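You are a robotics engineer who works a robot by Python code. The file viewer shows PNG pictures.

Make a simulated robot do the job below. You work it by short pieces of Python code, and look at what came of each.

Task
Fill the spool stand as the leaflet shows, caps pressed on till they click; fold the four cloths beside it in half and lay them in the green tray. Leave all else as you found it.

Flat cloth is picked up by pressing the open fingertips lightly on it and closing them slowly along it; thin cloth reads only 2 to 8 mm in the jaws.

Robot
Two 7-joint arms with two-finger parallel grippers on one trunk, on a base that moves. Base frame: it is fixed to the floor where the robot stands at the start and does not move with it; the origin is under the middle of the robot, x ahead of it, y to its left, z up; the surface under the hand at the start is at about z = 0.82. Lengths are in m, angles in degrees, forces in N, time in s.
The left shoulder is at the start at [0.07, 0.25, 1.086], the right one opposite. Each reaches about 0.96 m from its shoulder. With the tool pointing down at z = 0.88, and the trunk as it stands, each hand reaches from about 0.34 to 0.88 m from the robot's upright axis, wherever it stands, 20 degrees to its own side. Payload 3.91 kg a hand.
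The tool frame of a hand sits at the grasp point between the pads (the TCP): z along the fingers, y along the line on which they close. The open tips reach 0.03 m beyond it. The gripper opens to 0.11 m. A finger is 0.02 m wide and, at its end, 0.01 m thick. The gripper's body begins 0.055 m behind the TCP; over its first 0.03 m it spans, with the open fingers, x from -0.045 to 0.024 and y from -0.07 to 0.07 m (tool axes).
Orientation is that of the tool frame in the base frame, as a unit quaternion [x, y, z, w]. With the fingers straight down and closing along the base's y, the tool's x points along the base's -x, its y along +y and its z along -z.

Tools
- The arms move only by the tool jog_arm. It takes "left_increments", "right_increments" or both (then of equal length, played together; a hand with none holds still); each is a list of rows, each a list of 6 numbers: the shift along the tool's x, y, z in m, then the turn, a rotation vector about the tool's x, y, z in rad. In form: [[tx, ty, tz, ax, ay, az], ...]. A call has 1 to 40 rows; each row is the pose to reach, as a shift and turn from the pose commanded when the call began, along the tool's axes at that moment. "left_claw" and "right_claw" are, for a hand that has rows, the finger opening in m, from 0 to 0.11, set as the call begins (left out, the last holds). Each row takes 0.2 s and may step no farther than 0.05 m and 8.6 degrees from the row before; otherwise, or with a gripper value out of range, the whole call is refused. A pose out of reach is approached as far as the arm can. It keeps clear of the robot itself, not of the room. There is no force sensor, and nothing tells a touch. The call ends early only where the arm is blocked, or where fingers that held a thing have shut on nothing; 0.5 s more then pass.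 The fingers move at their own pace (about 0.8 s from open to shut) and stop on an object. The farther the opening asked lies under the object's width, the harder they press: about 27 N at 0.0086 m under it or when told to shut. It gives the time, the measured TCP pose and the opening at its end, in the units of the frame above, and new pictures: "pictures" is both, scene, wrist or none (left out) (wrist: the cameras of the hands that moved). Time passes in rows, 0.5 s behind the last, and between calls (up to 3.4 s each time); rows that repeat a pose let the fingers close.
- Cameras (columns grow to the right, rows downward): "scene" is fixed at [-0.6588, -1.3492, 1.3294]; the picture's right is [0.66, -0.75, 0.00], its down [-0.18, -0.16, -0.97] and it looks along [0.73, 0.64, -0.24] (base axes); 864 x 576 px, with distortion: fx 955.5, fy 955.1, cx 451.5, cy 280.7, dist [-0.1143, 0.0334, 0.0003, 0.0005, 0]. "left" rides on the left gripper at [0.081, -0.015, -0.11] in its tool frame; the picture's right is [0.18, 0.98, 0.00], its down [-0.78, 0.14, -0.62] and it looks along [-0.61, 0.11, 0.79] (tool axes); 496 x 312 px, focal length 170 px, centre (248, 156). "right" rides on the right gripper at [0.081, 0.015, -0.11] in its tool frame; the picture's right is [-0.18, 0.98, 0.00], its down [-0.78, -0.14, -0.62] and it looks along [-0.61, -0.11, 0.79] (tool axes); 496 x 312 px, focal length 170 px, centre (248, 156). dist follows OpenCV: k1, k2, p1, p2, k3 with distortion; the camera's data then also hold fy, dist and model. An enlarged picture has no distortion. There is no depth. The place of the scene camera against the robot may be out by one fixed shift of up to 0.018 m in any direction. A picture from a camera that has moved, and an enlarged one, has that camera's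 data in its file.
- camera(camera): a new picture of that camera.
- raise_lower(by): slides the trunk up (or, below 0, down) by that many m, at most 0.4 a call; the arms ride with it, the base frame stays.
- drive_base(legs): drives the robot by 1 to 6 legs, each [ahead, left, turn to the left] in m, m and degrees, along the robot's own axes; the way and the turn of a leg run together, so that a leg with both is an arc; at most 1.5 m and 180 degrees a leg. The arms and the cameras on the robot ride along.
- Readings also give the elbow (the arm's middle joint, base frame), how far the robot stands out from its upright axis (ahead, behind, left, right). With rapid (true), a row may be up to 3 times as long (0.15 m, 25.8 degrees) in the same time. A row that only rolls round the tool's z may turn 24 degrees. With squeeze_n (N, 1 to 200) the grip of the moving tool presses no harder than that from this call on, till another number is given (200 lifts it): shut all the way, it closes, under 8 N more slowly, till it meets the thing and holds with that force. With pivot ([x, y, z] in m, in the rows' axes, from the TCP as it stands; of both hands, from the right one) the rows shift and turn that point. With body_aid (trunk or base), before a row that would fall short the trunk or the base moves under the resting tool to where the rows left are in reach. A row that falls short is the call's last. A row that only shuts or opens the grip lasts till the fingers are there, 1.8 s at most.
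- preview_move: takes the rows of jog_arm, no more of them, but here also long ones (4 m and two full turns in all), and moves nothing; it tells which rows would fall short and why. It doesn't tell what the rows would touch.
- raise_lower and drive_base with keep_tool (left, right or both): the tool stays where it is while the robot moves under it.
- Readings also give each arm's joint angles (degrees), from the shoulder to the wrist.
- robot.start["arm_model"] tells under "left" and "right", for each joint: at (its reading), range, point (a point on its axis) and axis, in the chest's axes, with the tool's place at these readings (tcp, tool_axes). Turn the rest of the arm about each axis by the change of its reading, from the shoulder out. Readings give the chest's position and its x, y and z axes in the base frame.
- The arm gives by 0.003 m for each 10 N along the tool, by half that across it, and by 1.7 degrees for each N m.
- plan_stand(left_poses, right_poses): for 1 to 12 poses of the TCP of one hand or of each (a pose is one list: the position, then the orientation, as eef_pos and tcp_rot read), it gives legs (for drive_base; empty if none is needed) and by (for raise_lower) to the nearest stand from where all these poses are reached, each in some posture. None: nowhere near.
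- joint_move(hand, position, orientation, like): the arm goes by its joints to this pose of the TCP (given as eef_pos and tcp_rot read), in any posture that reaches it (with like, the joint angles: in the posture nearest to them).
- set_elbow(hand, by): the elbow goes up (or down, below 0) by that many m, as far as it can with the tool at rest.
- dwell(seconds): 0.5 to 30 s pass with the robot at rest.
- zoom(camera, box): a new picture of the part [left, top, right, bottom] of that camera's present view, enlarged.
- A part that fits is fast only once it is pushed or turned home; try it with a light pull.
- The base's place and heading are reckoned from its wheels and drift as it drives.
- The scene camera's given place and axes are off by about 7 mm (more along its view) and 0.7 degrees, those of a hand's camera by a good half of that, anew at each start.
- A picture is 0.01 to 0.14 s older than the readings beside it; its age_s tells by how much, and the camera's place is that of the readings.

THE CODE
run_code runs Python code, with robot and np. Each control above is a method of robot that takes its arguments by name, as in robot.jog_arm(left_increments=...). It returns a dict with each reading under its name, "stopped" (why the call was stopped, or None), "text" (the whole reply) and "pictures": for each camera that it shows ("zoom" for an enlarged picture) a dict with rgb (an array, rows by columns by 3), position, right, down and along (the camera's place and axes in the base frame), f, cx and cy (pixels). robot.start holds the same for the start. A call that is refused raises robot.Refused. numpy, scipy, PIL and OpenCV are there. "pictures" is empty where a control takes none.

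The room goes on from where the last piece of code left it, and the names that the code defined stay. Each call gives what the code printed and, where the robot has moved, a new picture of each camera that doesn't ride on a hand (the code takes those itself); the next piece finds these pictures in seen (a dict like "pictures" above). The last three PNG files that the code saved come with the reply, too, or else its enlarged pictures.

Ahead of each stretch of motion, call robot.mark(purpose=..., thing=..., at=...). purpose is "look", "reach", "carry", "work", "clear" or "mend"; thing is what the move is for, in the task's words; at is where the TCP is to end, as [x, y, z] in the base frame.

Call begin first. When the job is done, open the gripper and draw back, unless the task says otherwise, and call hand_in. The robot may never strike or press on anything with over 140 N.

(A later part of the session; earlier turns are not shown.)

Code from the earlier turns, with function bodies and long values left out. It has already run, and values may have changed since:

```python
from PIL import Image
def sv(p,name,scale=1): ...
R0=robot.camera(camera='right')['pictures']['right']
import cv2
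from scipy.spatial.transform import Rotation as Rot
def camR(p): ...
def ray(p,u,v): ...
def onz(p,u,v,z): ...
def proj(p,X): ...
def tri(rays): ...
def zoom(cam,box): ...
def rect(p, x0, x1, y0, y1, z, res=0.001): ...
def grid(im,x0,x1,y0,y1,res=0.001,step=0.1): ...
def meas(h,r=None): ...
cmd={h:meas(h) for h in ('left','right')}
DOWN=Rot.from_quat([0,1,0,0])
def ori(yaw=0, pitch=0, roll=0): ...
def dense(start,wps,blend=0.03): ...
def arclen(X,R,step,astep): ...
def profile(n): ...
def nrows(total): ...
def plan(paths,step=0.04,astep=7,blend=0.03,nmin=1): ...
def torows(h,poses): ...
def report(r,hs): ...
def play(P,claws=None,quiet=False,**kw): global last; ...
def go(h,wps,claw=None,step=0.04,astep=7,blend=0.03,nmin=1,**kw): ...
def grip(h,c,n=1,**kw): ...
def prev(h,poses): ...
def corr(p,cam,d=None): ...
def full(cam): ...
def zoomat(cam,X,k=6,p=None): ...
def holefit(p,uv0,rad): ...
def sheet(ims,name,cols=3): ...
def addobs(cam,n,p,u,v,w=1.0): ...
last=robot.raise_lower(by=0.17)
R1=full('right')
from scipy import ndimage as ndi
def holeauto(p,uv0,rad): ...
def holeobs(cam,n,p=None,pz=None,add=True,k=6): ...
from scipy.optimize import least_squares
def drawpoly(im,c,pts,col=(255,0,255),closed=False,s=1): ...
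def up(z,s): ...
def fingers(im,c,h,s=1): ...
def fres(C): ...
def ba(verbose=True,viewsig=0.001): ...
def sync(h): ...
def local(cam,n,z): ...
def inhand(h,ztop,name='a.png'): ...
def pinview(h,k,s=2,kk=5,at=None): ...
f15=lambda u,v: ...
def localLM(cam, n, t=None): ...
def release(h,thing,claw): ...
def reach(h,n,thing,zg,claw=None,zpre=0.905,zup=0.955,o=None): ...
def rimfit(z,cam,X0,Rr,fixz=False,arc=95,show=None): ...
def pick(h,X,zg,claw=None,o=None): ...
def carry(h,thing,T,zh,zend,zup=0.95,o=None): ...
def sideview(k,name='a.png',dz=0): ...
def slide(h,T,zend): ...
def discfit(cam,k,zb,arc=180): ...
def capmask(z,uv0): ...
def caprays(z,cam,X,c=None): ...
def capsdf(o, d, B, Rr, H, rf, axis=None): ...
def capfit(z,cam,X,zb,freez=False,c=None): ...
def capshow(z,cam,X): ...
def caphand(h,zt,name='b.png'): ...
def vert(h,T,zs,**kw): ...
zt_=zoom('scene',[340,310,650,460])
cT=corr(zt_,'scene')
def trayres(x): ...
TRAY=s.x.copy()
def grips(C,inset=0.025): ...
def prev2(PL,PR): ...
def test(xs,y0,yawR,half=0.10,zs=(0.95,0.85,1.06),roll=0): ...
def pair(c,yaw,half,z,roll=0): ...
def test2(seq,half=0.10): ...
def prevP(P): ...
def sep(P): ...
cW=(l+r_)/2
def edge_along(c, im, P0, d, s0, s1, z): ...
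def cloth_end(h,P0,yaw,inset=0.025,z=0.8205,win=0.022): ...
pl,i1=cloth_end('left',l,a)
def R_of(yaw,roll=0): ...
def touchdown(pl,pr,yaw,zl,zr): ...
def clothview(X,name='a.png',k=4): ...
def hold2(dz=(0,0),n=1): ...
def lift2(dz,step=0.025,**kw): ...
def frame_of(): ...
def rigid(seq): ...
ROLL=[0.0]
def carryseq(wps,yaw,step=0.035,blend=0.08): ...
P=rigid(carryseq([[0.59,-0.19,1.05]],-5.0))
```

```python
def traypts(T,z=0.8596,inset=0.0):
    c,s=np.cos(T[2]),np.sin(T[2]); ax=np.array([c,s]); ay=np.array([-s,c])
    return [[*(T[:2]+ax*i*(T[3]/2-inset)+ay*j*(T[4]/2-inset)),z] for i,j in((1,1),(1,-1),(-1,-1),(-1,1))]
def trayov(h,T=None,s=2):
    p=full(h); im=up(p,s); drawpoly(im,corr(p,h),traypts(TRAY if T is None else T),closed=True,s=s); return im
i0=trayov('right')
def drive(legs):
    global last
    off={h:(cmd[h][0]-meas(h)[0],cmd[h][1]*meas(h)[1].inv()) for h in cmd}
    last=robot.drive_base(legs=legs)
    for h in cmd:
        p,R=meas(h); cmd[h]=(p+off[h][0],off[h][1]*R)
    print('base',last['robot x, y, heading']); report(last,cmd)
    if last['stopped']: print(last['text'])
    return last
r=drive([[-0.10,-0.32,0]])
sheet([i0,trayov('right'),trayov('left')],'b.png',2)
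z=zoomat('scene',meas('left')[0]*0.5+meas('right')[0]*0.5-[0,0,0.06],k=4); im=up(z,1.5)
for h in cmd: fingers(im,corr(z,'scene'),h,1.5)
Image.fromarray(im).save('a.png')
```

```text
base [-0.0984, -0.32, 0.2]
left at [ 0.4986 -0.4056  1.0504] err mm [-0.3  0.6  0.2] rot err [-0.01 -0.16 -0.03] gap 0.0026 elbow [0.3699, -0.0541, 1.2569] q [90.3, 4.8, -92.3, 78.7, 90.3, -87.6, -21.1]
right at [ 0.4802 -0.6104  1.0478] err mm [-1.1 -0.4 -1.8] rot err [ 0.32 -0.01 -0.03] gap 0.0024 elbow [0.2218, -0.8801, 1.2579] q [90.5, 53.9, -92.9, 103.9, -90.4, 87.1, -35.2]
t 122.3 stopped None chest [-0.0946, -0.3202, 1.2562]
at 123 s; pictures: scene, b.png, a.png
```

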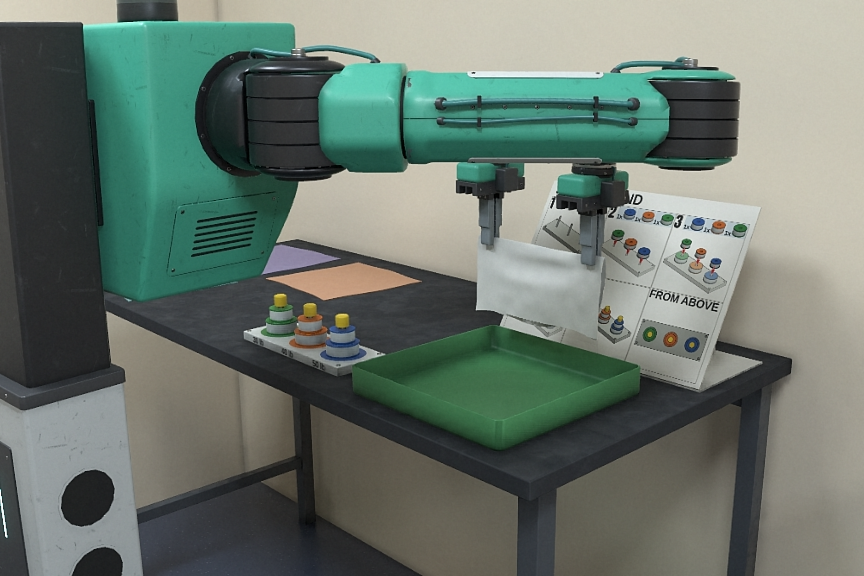

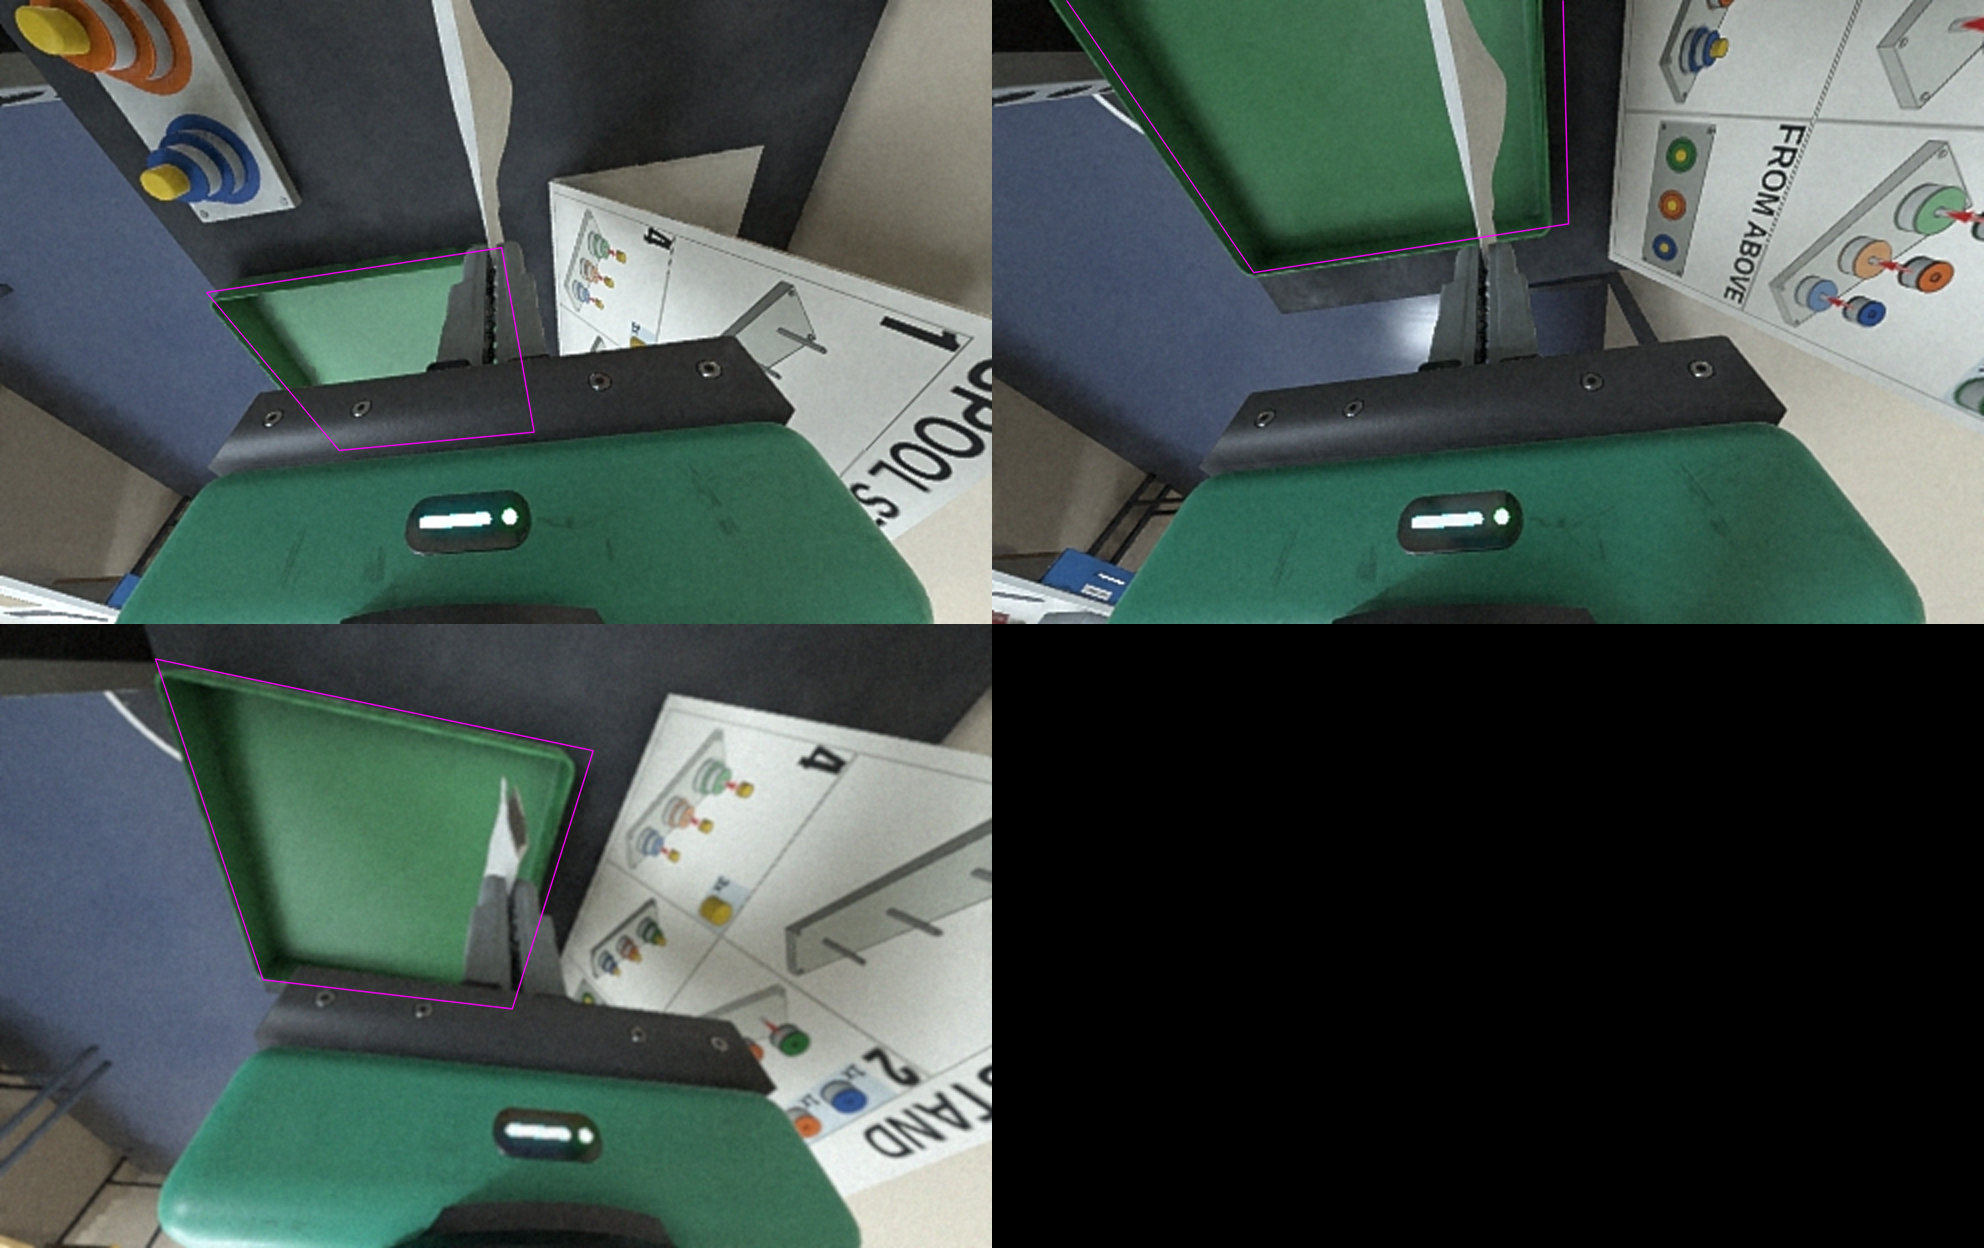

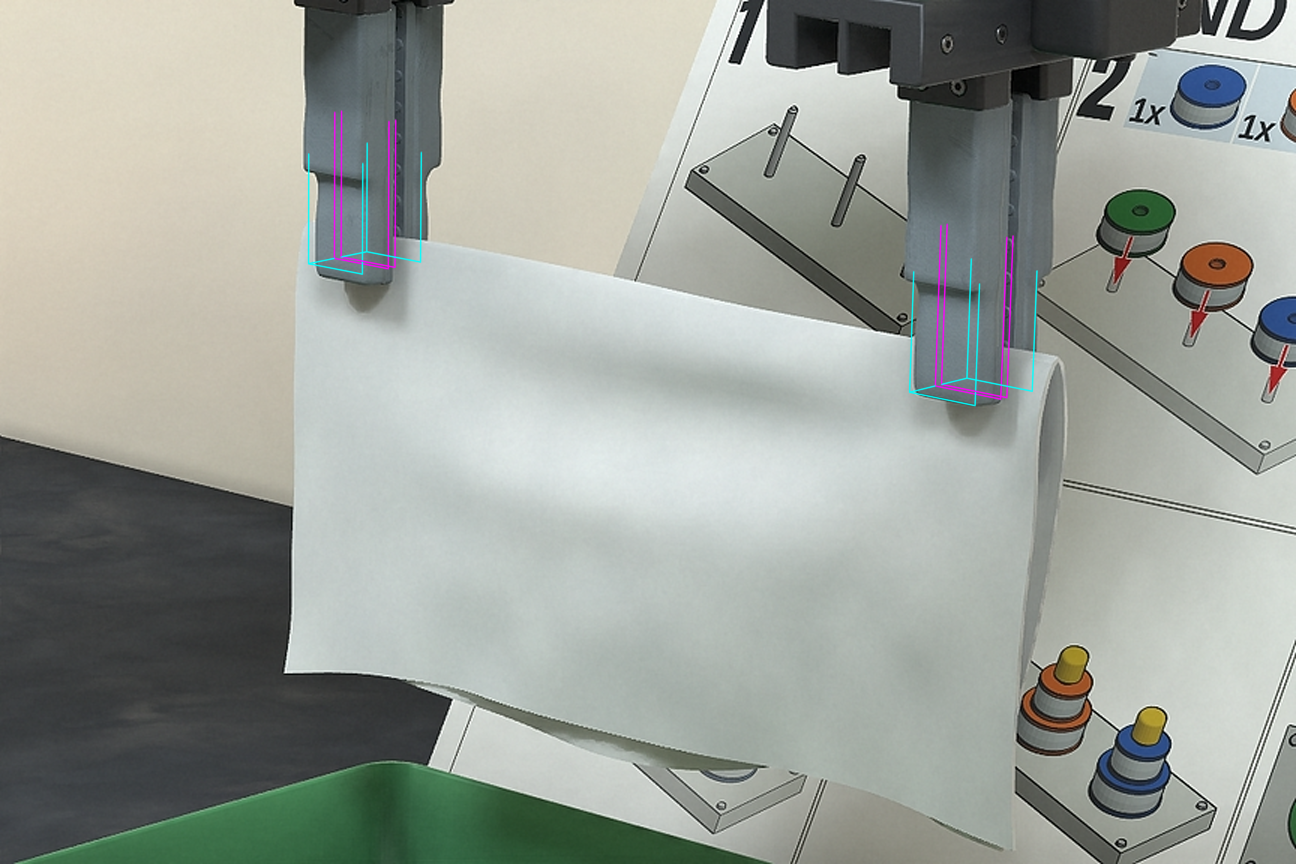

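```python
def greenmask(p):
    im=cv2.GaussianBlur(np.asarray(p['rgb']).astype('float32'),(0,0),0.7)
    return (im[...,1]-np.maximum(im[...,0],im[...,2]))/(im[...,1]+10)
def tray_edges(p,cam,T,zr,win=0.03,c=None):
    c=c or corr(p,cam); g=greenmask(p); H,W=g.shape; out=[]
    ax=np.array([np.cos(T[2]),np.sin(T[2])]); ay=np.array([-ax[1],ax[0]])
    for k,(n,t,hs) in enumerate(((ax,ay,T[3]/2),(-ax,ay,T[3]/2),(ay,ax,T[4]/2),(-ay,ax,T[4]/2))):
        inside=(c['position'][:2]-T[:2])@n<hs; z=zr if inside else 0.8195
        for s in np.linspace(-0.125,0.125,26):
            dd=np.arange(-win,win,0.0004); X=np.array([[*(T[:2]+t*s+n*(hs+d)),z] for d in dd]); uv=proj(c,X)
            if uv.min()<1 or uv[:,0].max()>W-2 or uv[:,1].max()>H-2: continue
            v=ndi.map_coordinates(g,[uv[:,1],uv[:,0]],order=1)
            if v[:8].mean()<0.2 or v[-15:].max()>0.1: continue
            i=np.nonzero(v>0.14)[0][-1]; o,d=ray(c,*uv[i]); out.append((k,inside,o,d,uv[i]))
    return out
def tray_res(E_,T,zr,sh=(0,0)):
    ax=np.array([np.cos(T[2]),np.sin(T[2])]); ay=np.array([-ax[1],ax[0]]); N=[ax,-ax,ay,-ay]; hs=[T[3]/2,T[3]/2,T[4]/2,T[4]/2]
    r=[]
    for k,ins,o,d,_ in E_:
        z=zr if ins else 0.8205; X=o+d*(z-o[2])/d[2]; n=N[k]
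        sc=abs(d[2])/np.hypot(d[2],d[:2]@n)
        r.append(((X[:2]+sh-T[:2])@n-hs[k])*sc)
    return np.array(r)
T0=np.array([0.388,-0.508,-0.087,0.305,0.305])
PH={h:zoom(h,[20,0,340,201]) for h in cmd}
EH={h:tray_edges(PH[h],h,T0,0.863,0.02) for h in cmd}
ES=tray_edges(zt_,'scene',T0,0.863,0.03); ER=tray_edges(R1,'right',T0,0.863,0.02)+tray_edges(R0,'right',T0,0.863,0.02)
print({h:np.bincount([e[0] for e in EH[h]],minlength=4) for h in EH},np.bincount([e[0] for e in ES],minlength=4),np.bincount([e[0] for e in ER],minlength=4))
f=lambda x:np.concatenate([tray_res(EH['left']+EH['right'],x[:5],x[5],x[6:8]),tray_res(ES+ER,x[:5],x[5]),x[6:8]*0.05])
s=least_squares(f,[*T0,0.863,0,0],loss='soft_l1',f_scale=0.0007,x_scale=0.001); print(s.x,np.degrees(s.x[2]),np.median(np.abs(s.fun))*1000)
TRAY=s.x[:5].copy(); ZR=s.x[5]; TN=TRAY.copy(); TN[:2]-=s.x[6:8]
ims=[]
for h in PH:
    im=up(PH[h],2); drawpoly(im,corr(PH[h],h),traypts(TN,ZR),closed=True,s=2); ims.append(im)
sheet(ims,'a.png',1)
im=up(zt_,1.5); drawpoly(im,cT,traypts(TRAY,ZR),closed=True,s=1.5); drawpoly(im,cT,traypts(TRAY,0.8235,0.003),(255,255,0),closed=True,s=1.5); Image.fromarray(im).save('b.png')
```

```text
{'left': array([ 9, 26, 26,  2]), 'right': array([13, 18,  0, 24])} [26 26 26 26] [52  0 40 22]
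[ 0.3873 -0.5103 -0.1022  0.3095  0.3102  0.8628 -0.0001 -0.    ] -5.8578363951918995 0.7690057085614065
at 123 s; pictures: a.png, b.png
```

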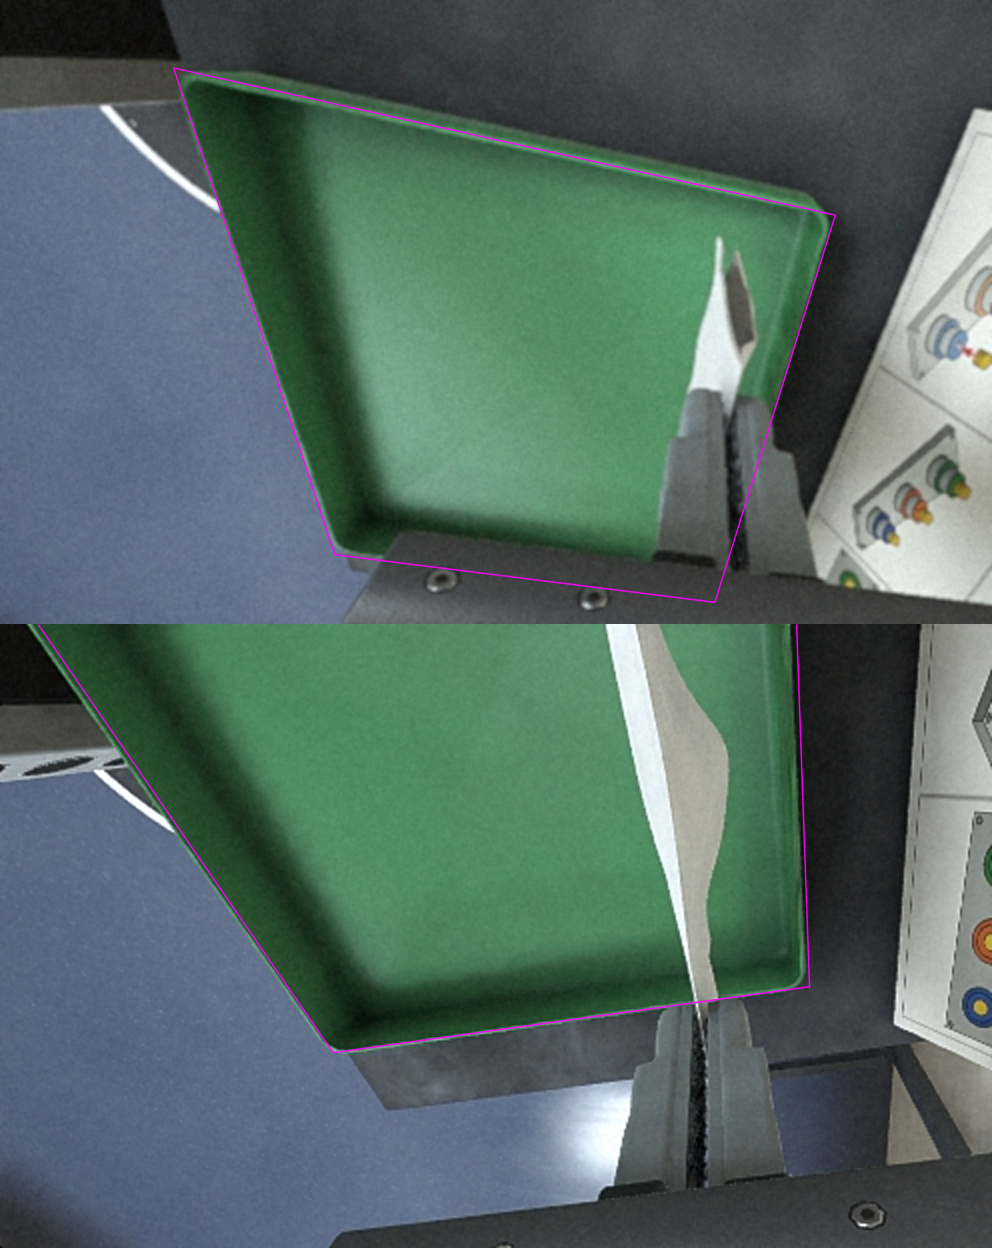

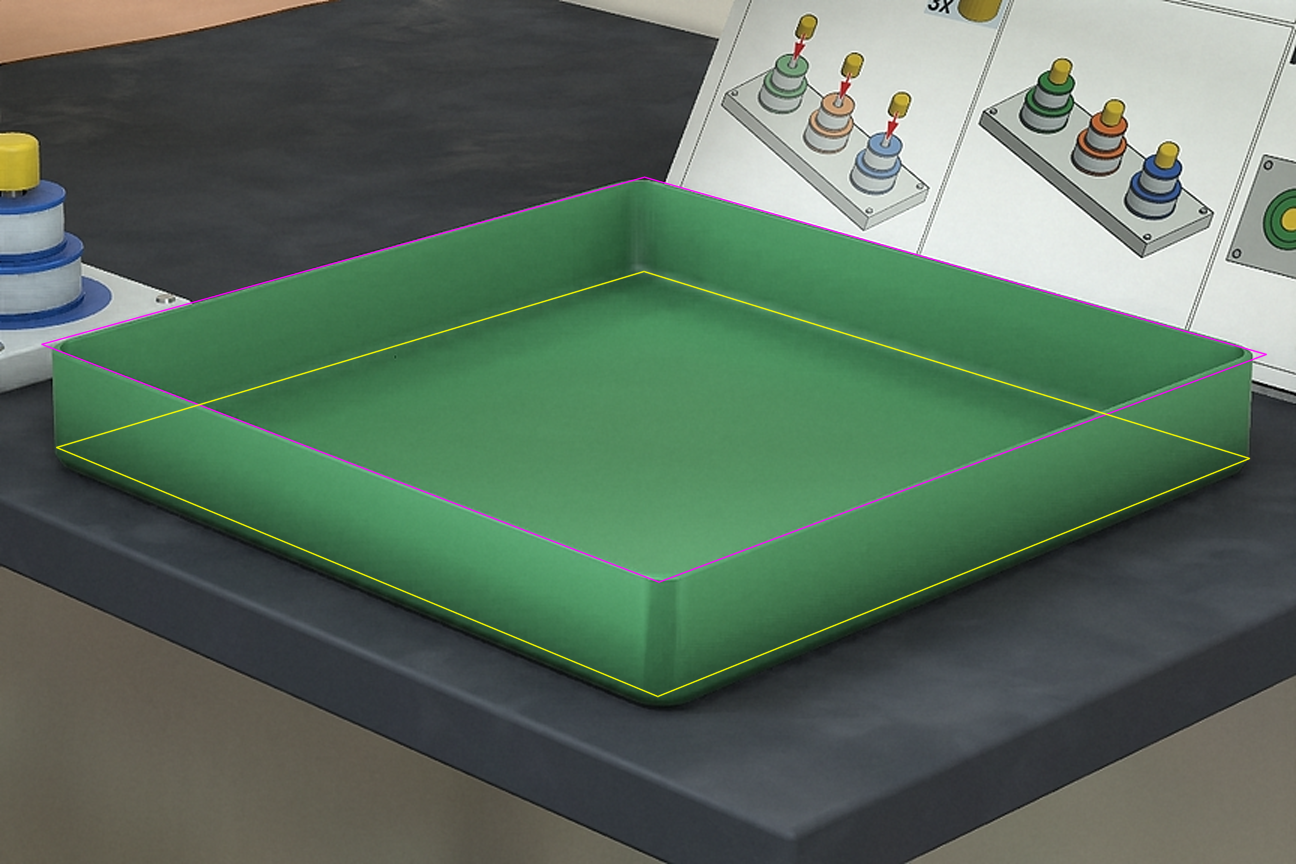

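```python
from scipy.interpolate import PchipInterpolator
LAY=np.array([(0.002,0.119),(0.012,0.109),(0.028,0.099),(0.046,0.085),(0.064,0.068),(0.080,0.050),(0.094,0.032),(0.104,0.019),(0.110,0.012)])
def layseq(T,x0,sgn,zf,yo=0.0,rollmax=30,n=14,path=LAY):
    # tips start at tray coordinate x0 and go toward sgn; zf = commanded tip height at the surface
    ax=np.array([np.cos(T[2]),np.sin(T[2])]); ay=np.array([-ax[1],ax[0]]); yaw=np.degrees(T[2])
    def pose(s,h,roll):
        tip=np.array([*(T[:2]+ax*(x0+sgn*s)+ay*yo),zf+h]); r_=np.radians(roll)
        return (tip+0.03*np.array([*(ax*np.sin(r_)),np.cos(r_)]),yaw,roll)
    c0,y0=frame_of(); top=pose(0,0.172,0)[0]; seq=[]
    d=np.linalg.norm(top-c0); m=max(4,int(np.ceil(d/0.02))+1)
    for k in np.arange(1,m+1)/m:
        w=min(1,k*1.15); w=w*w*(3-2*w)
        seq.append((np.array([*(c0[:2]+(top-c0)[:2]*w),c0[2]+(top[2]-c0[2])*k*k]),y0+(yaw-y0)*w,0))
    seq+=[pose(0,h,0) for h in(0.160,0.146,0.132)]
    L=np.concatenate([[0],np.cumsum(np.linalg.norm(np.diff(path,axis=0),axis=1))]); F=PchipInterpolator(L,path)
    ks=np.concatenate([[0],profile(n)[0]])
    seq+=[pose(*F(k*L[-1]),sgn*rollmax*min(1,k*1.1)) for k in ks]
    return seq
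TN=TRAY.copy(); TN[0]=0.386
ZF=0.8215+0.0025
seq=layseq(TN,0.133,-1,ZF); P=rigid(seq); print(len(seq),seq[0],seq[-1])
if prevP(P):
    robot.mark(purpose='carry',thing='white cloth',at=list(P['left'][-1][0]))
    k=len(seq)-8
    r=play({h:P[h][:k] for h in P}); Prest={h:P[h][k:] for h in P}
    clothview([0.47,-0.51,0.87])
    sheet([up(zoom(h,[128,30,368,181]),1.5) for h in('left','right')],'b.png',2)
```

```text
22 (array([ 0.4958, -0.5113,  1.0484]), np.float64(-5.131240052185459), 0) (array([ 0.394 , -0.5111,  0.862 ]), np.float64(-5.8578363951918995), -30)
every row is in reach
left at [ 0.4667 -0.4153  0.9312] err mm [-0.3  0.5  0.5] rot err [-0.09  0.11 -0.23] gap 0.0024 elbow [0.3659, -0.0508, 1.204] q [83.0, 5.2, -102.4, 89.0, 68.1, -74.6, -6.8]
right at [ 0.4446 -0.6193  0.929 ] err mm [-1.7  0.  -1.1] rot err [ 0.32 -0.07  0.15] gap 0.0024 elbow [0.184, -0.904, 1.212] q [79.1, 59.8, -99.3, 115.0, -117.1, 69.2, -22.6]
t 126.0 stopped None chest [-0.0955, -0.3205, 1.2563]
at 126 s; pictures: scene, a.png, b.png
```

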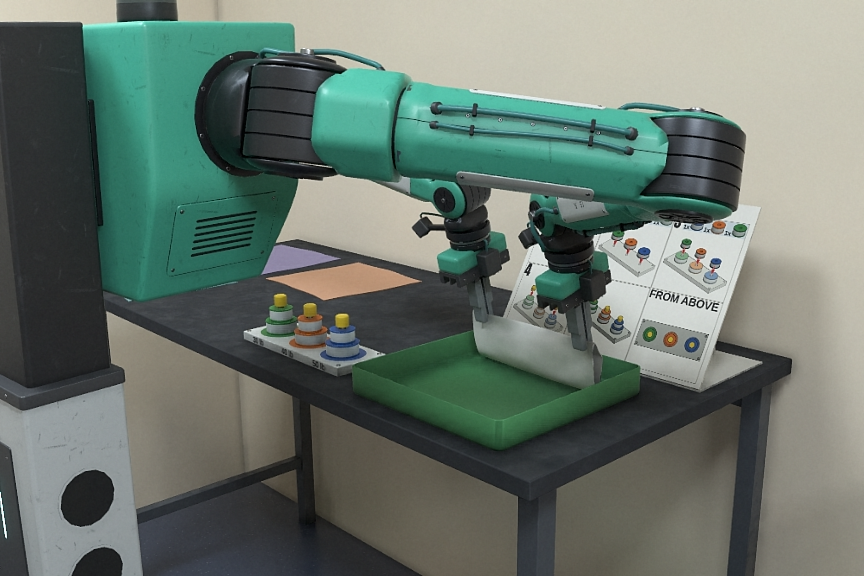

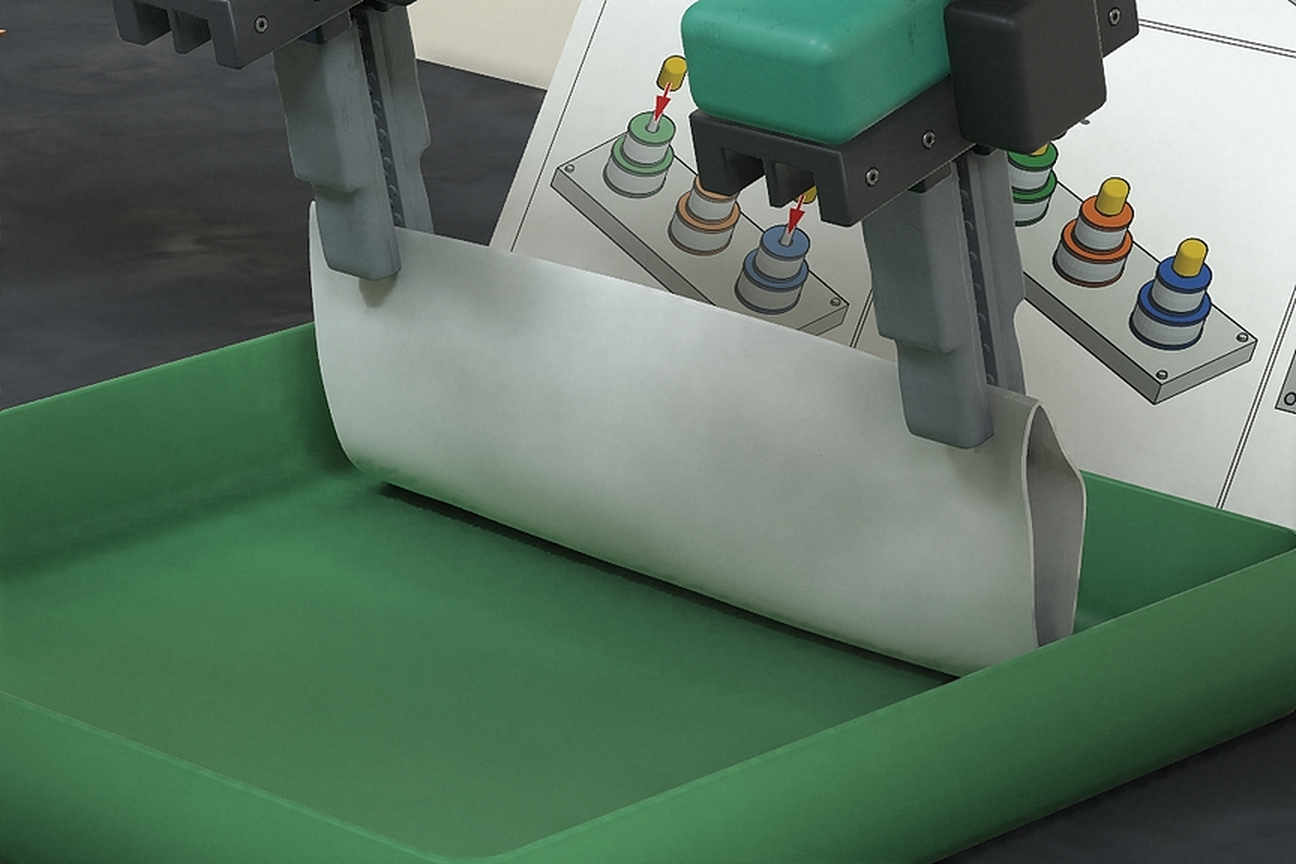

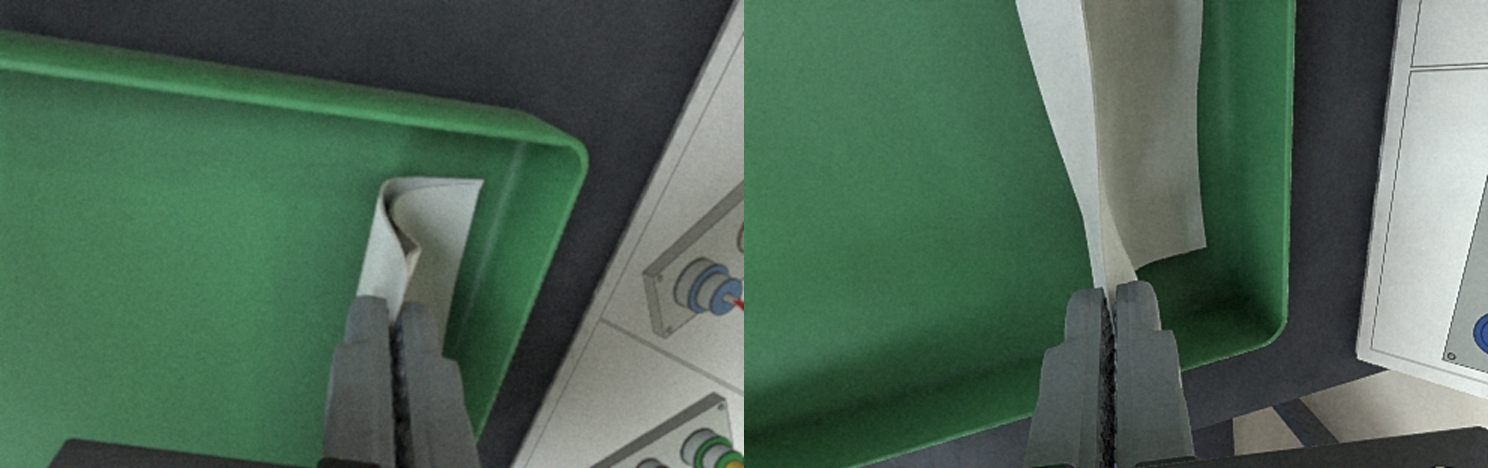

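```python
r=play(Prest); ROLL[0]=-30
clothview([0.44,-0.51,0.85])
sheet([up(zoom(h,[128,30,368,181]),1.5) for h in('left','right')],'b.png',2)
```

```text
left at [ 0.404  -0.4084  0.8625] err mm [-0.3  0.9  0.3] rot err [-0.07 -0.3  -0.31] gap 0.0024 elbow [0.358, -0.055, 1.163] q [77.5, 4.5, -112.9, 100.8, 40.7, -75.4, 15.8]
right at [ 0.3826 -0.6127  0.8594] err mm [-1.1  0.2 -2.3] rot err [0.43 0.02 0.23] gap 0.0024 elbow [0.148, -0.916, 1.17] q [65.2, 63.1, -103.4, 125.0, -154.1, 63.9, -1.5]
t 128.1 stopped None chest [-0.096, -0.3205, 1.2567]
at 128 s; pictures: scene, a.png, b.png
```

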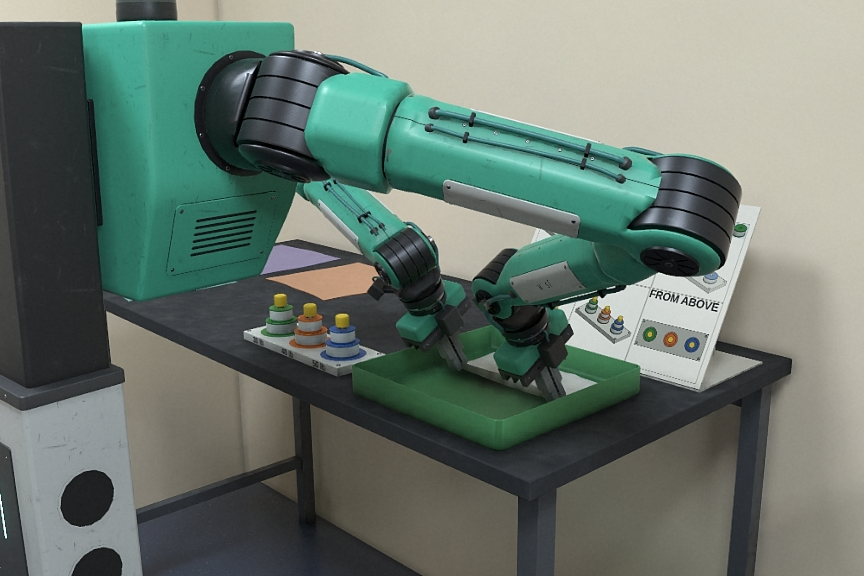

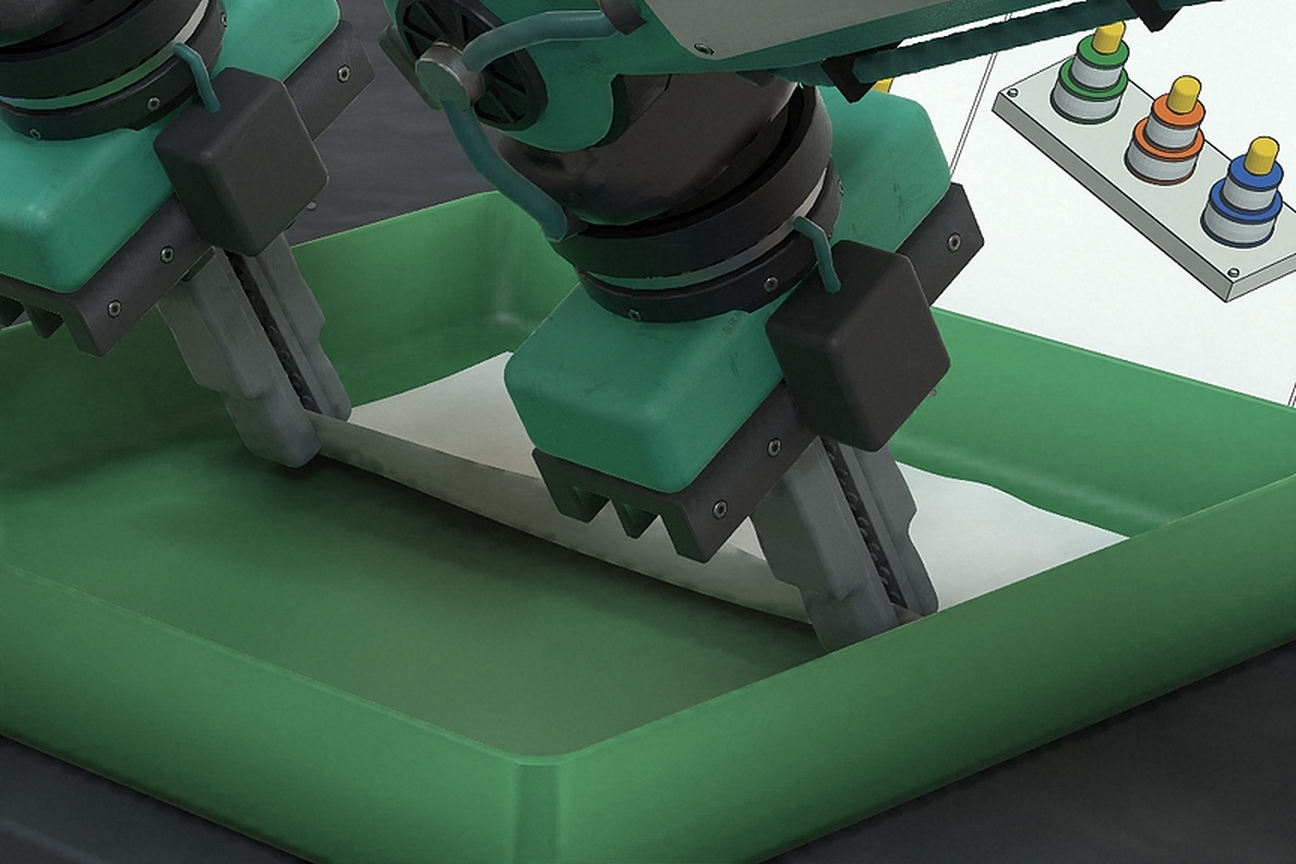

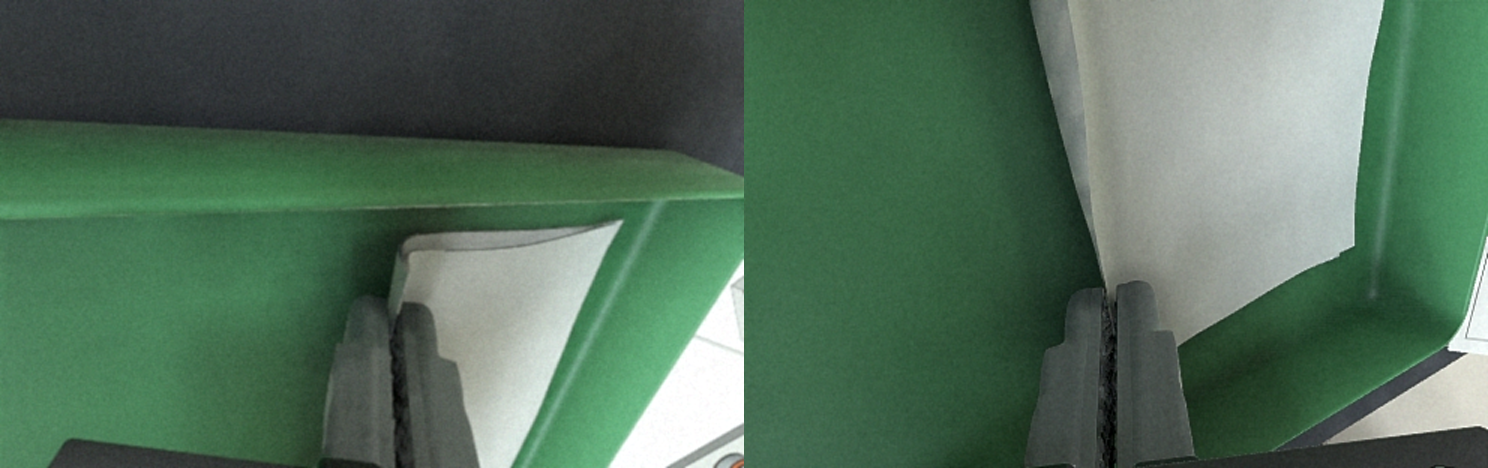

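```python
def outseq(T,x0,sgn,zf,yo=0.0,end=None,rollmax=30,s1=0.110):
    ax=np.array([np.cos(T[2]),np.sin(T[2])]); ay=np.array([-ax[1],ax[0]]); yaw=np.degrees(T[2])
    def pose(s,h,roll):
        tip=np.array([*(T[:2]+ax*(x0+sgn*s)+ay*yo),zf+h]); r_=np.radians(roll*sgn)
        return (tip+0.03*np.array([*(ax*np.sin(r_)),np.cos(r_)]),yaw,roll*sgn)
    f=rollmax/30
    seq=[pose(s1+a,h,r_*f) for a,h,r_ in((0.005,0.0135,29),(0.012,0.016,27),(0.019,0.021,24),(0.025,0.032,20),(0.028,0.052,15),(0.028,0.08,10),(0.025,0.11,5),(0.02,0.135,1.5),(0.018,0.145,0))]
    return seq
P=rigid(outseq(TN,0.133,-1,ZF))
if prevP(P):
    robot.mark(purpose='clear',thing='white cloth',at=list(P['left'][-1][0]))
    r=play(hold2(),{'left':0.018,'right':0.018},quiet=True)
    r=play(P); ROLL[0]=0
    clothview([0.44,-0.51,0.85])
    sheet([up(zoom(h,[128,10,448,211]),1.5) for h in('left','right')],'b.png',2)
```

```text
every row is in reach
left at [ 0.4009 -0.4084  0.9998] err mm [-0.6  0.7  0.6] rot err [-0.22 -0.4  -0.1 ] gap 0.0185 elbow [0.368, -0.0379, 1.23] q [86.3, 7.2, -95.5, 95.6, 85.2, -84.1, -6.9]
right at [ 0.3786 -0.613   0.9974] err mm [-1.8 -0.4 -1.4] rot err [ 0.27 -0.26  0.06] gap 0.0185 elbow [0.167, -0.9161, 1.237] q [84.7, 63.2, -94.9, 121.6, -97.5, 82.7, -25.2]
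t 130.9 stopped None chest [-0.0957, -0.3204, 1.2568]
at 131 s; pictures: scene, a.png, b.png
```

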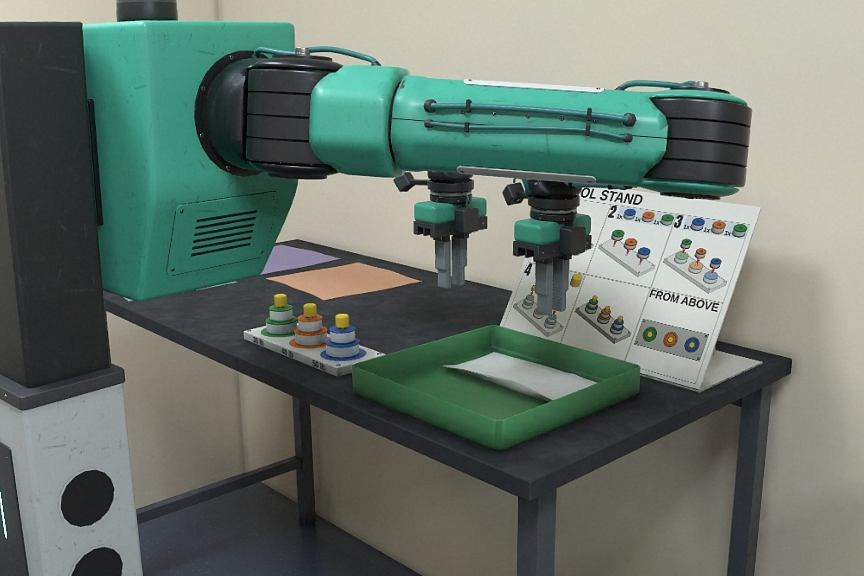

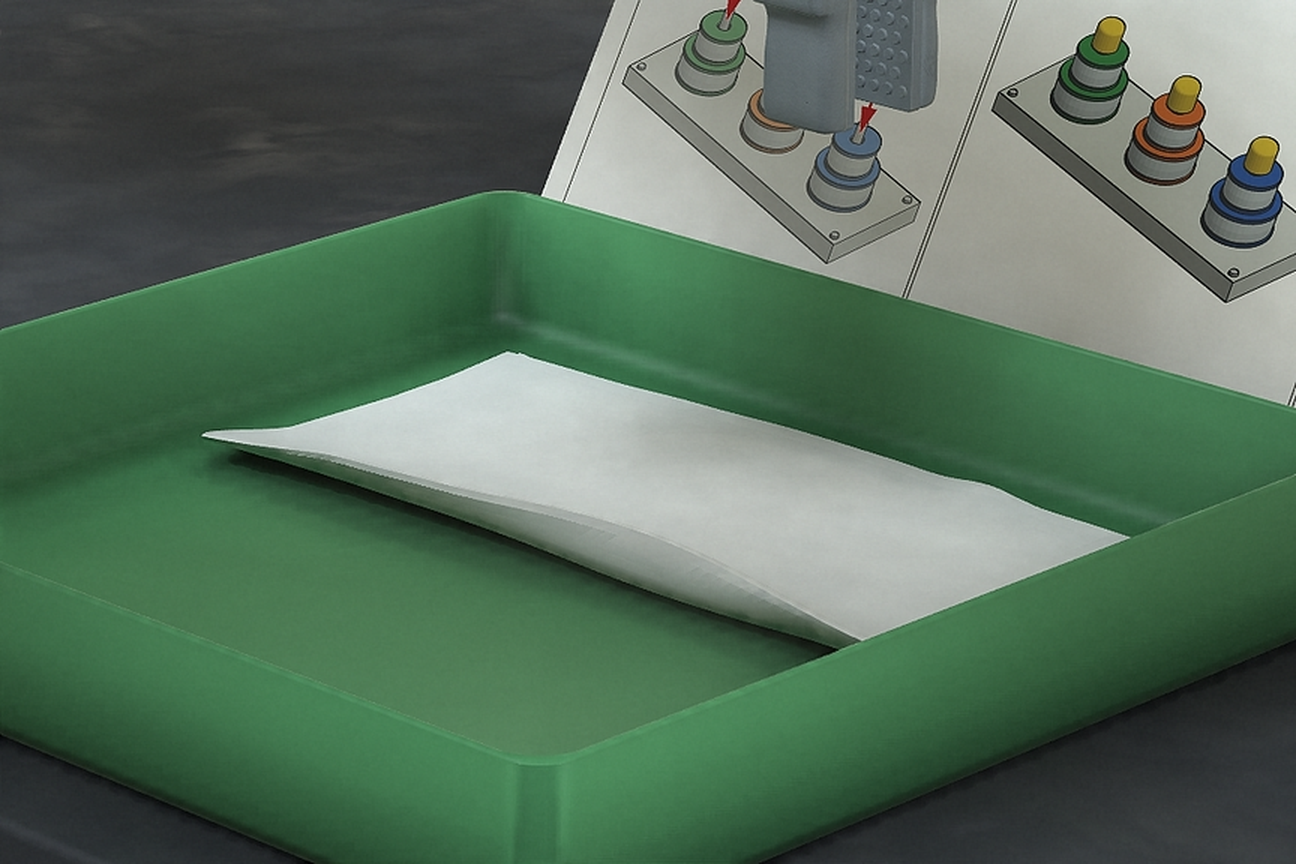

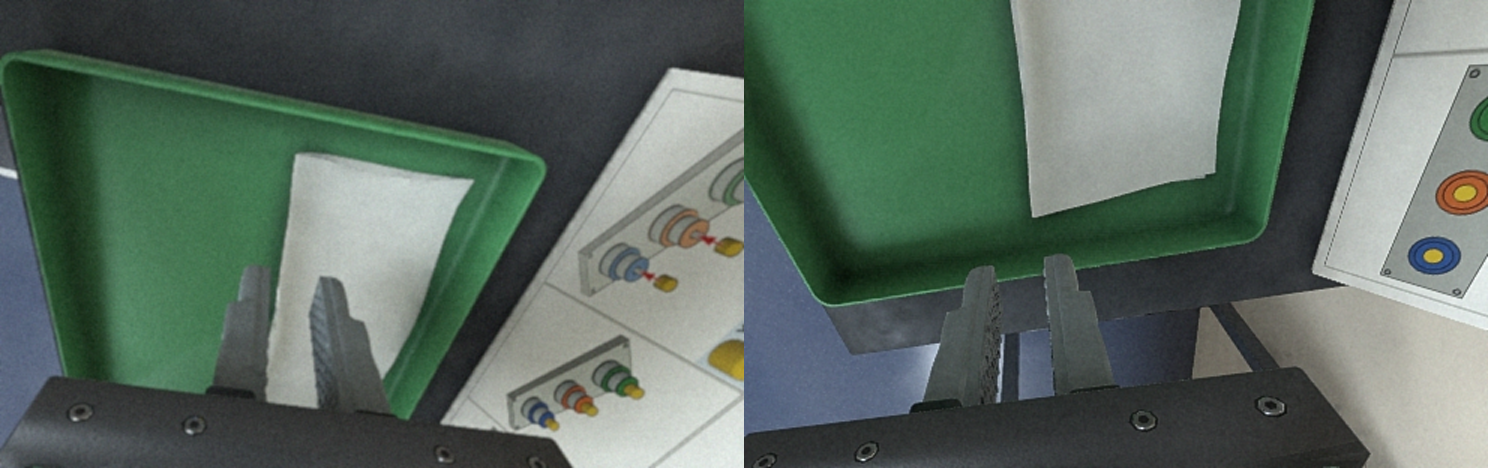

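```python
def trayrect(p,cam,T,z,res=0.0006,R=0.175):
    c=corr(p,cam); ax=np.array([np.cos(T[2]),np.sin(T[2])]); ay=np.array([-ax[1],ax[0]])
    a=np.arange(R,-R,-res); A,B_=np.meshgrid(a,a,indexing='ij')
    XY=T[:2]+A.ravel()[:,None]*ax+B_.ravel()[:,None]*ay
    m=proj(c,np.c_[XY,np.full(len(XY),z)]).reshape(A.shape+(2,)).astype('float32')
    im=cv2.remap(np.asarray(p['rgb']).astype('uint8'),m[...,0],m[...,1],cv2.INTER_CUBIC)
    for v in(-0.152,-0.1,0,0.1,0.152):
        k=int(round((R-v)/res)); col=(255,0,0) if abs(v)>0.15 else (255,255,0)
        cv2.line(im,(0,k),(im.shape[1],k),col,1); cv2.line(im,(k,0),(k,im.shape[0]),col,1)
    return im
def traylook(T,z=0.826,name='a.png'):
    sheet([trayrect(zoom(h,[90,0,410,201]),h,T,z) for h in('left','right')]+[trayrect(zoom('scene',[340,310,650,460]),'scene',TRAY,z)],name,3)
traylook(TN)
sv(zoomat('scene',[0.40,-0.51,0.835]),'b.png',1.5)
```

```text
at 131 s; pictures: a.png, b.png
```

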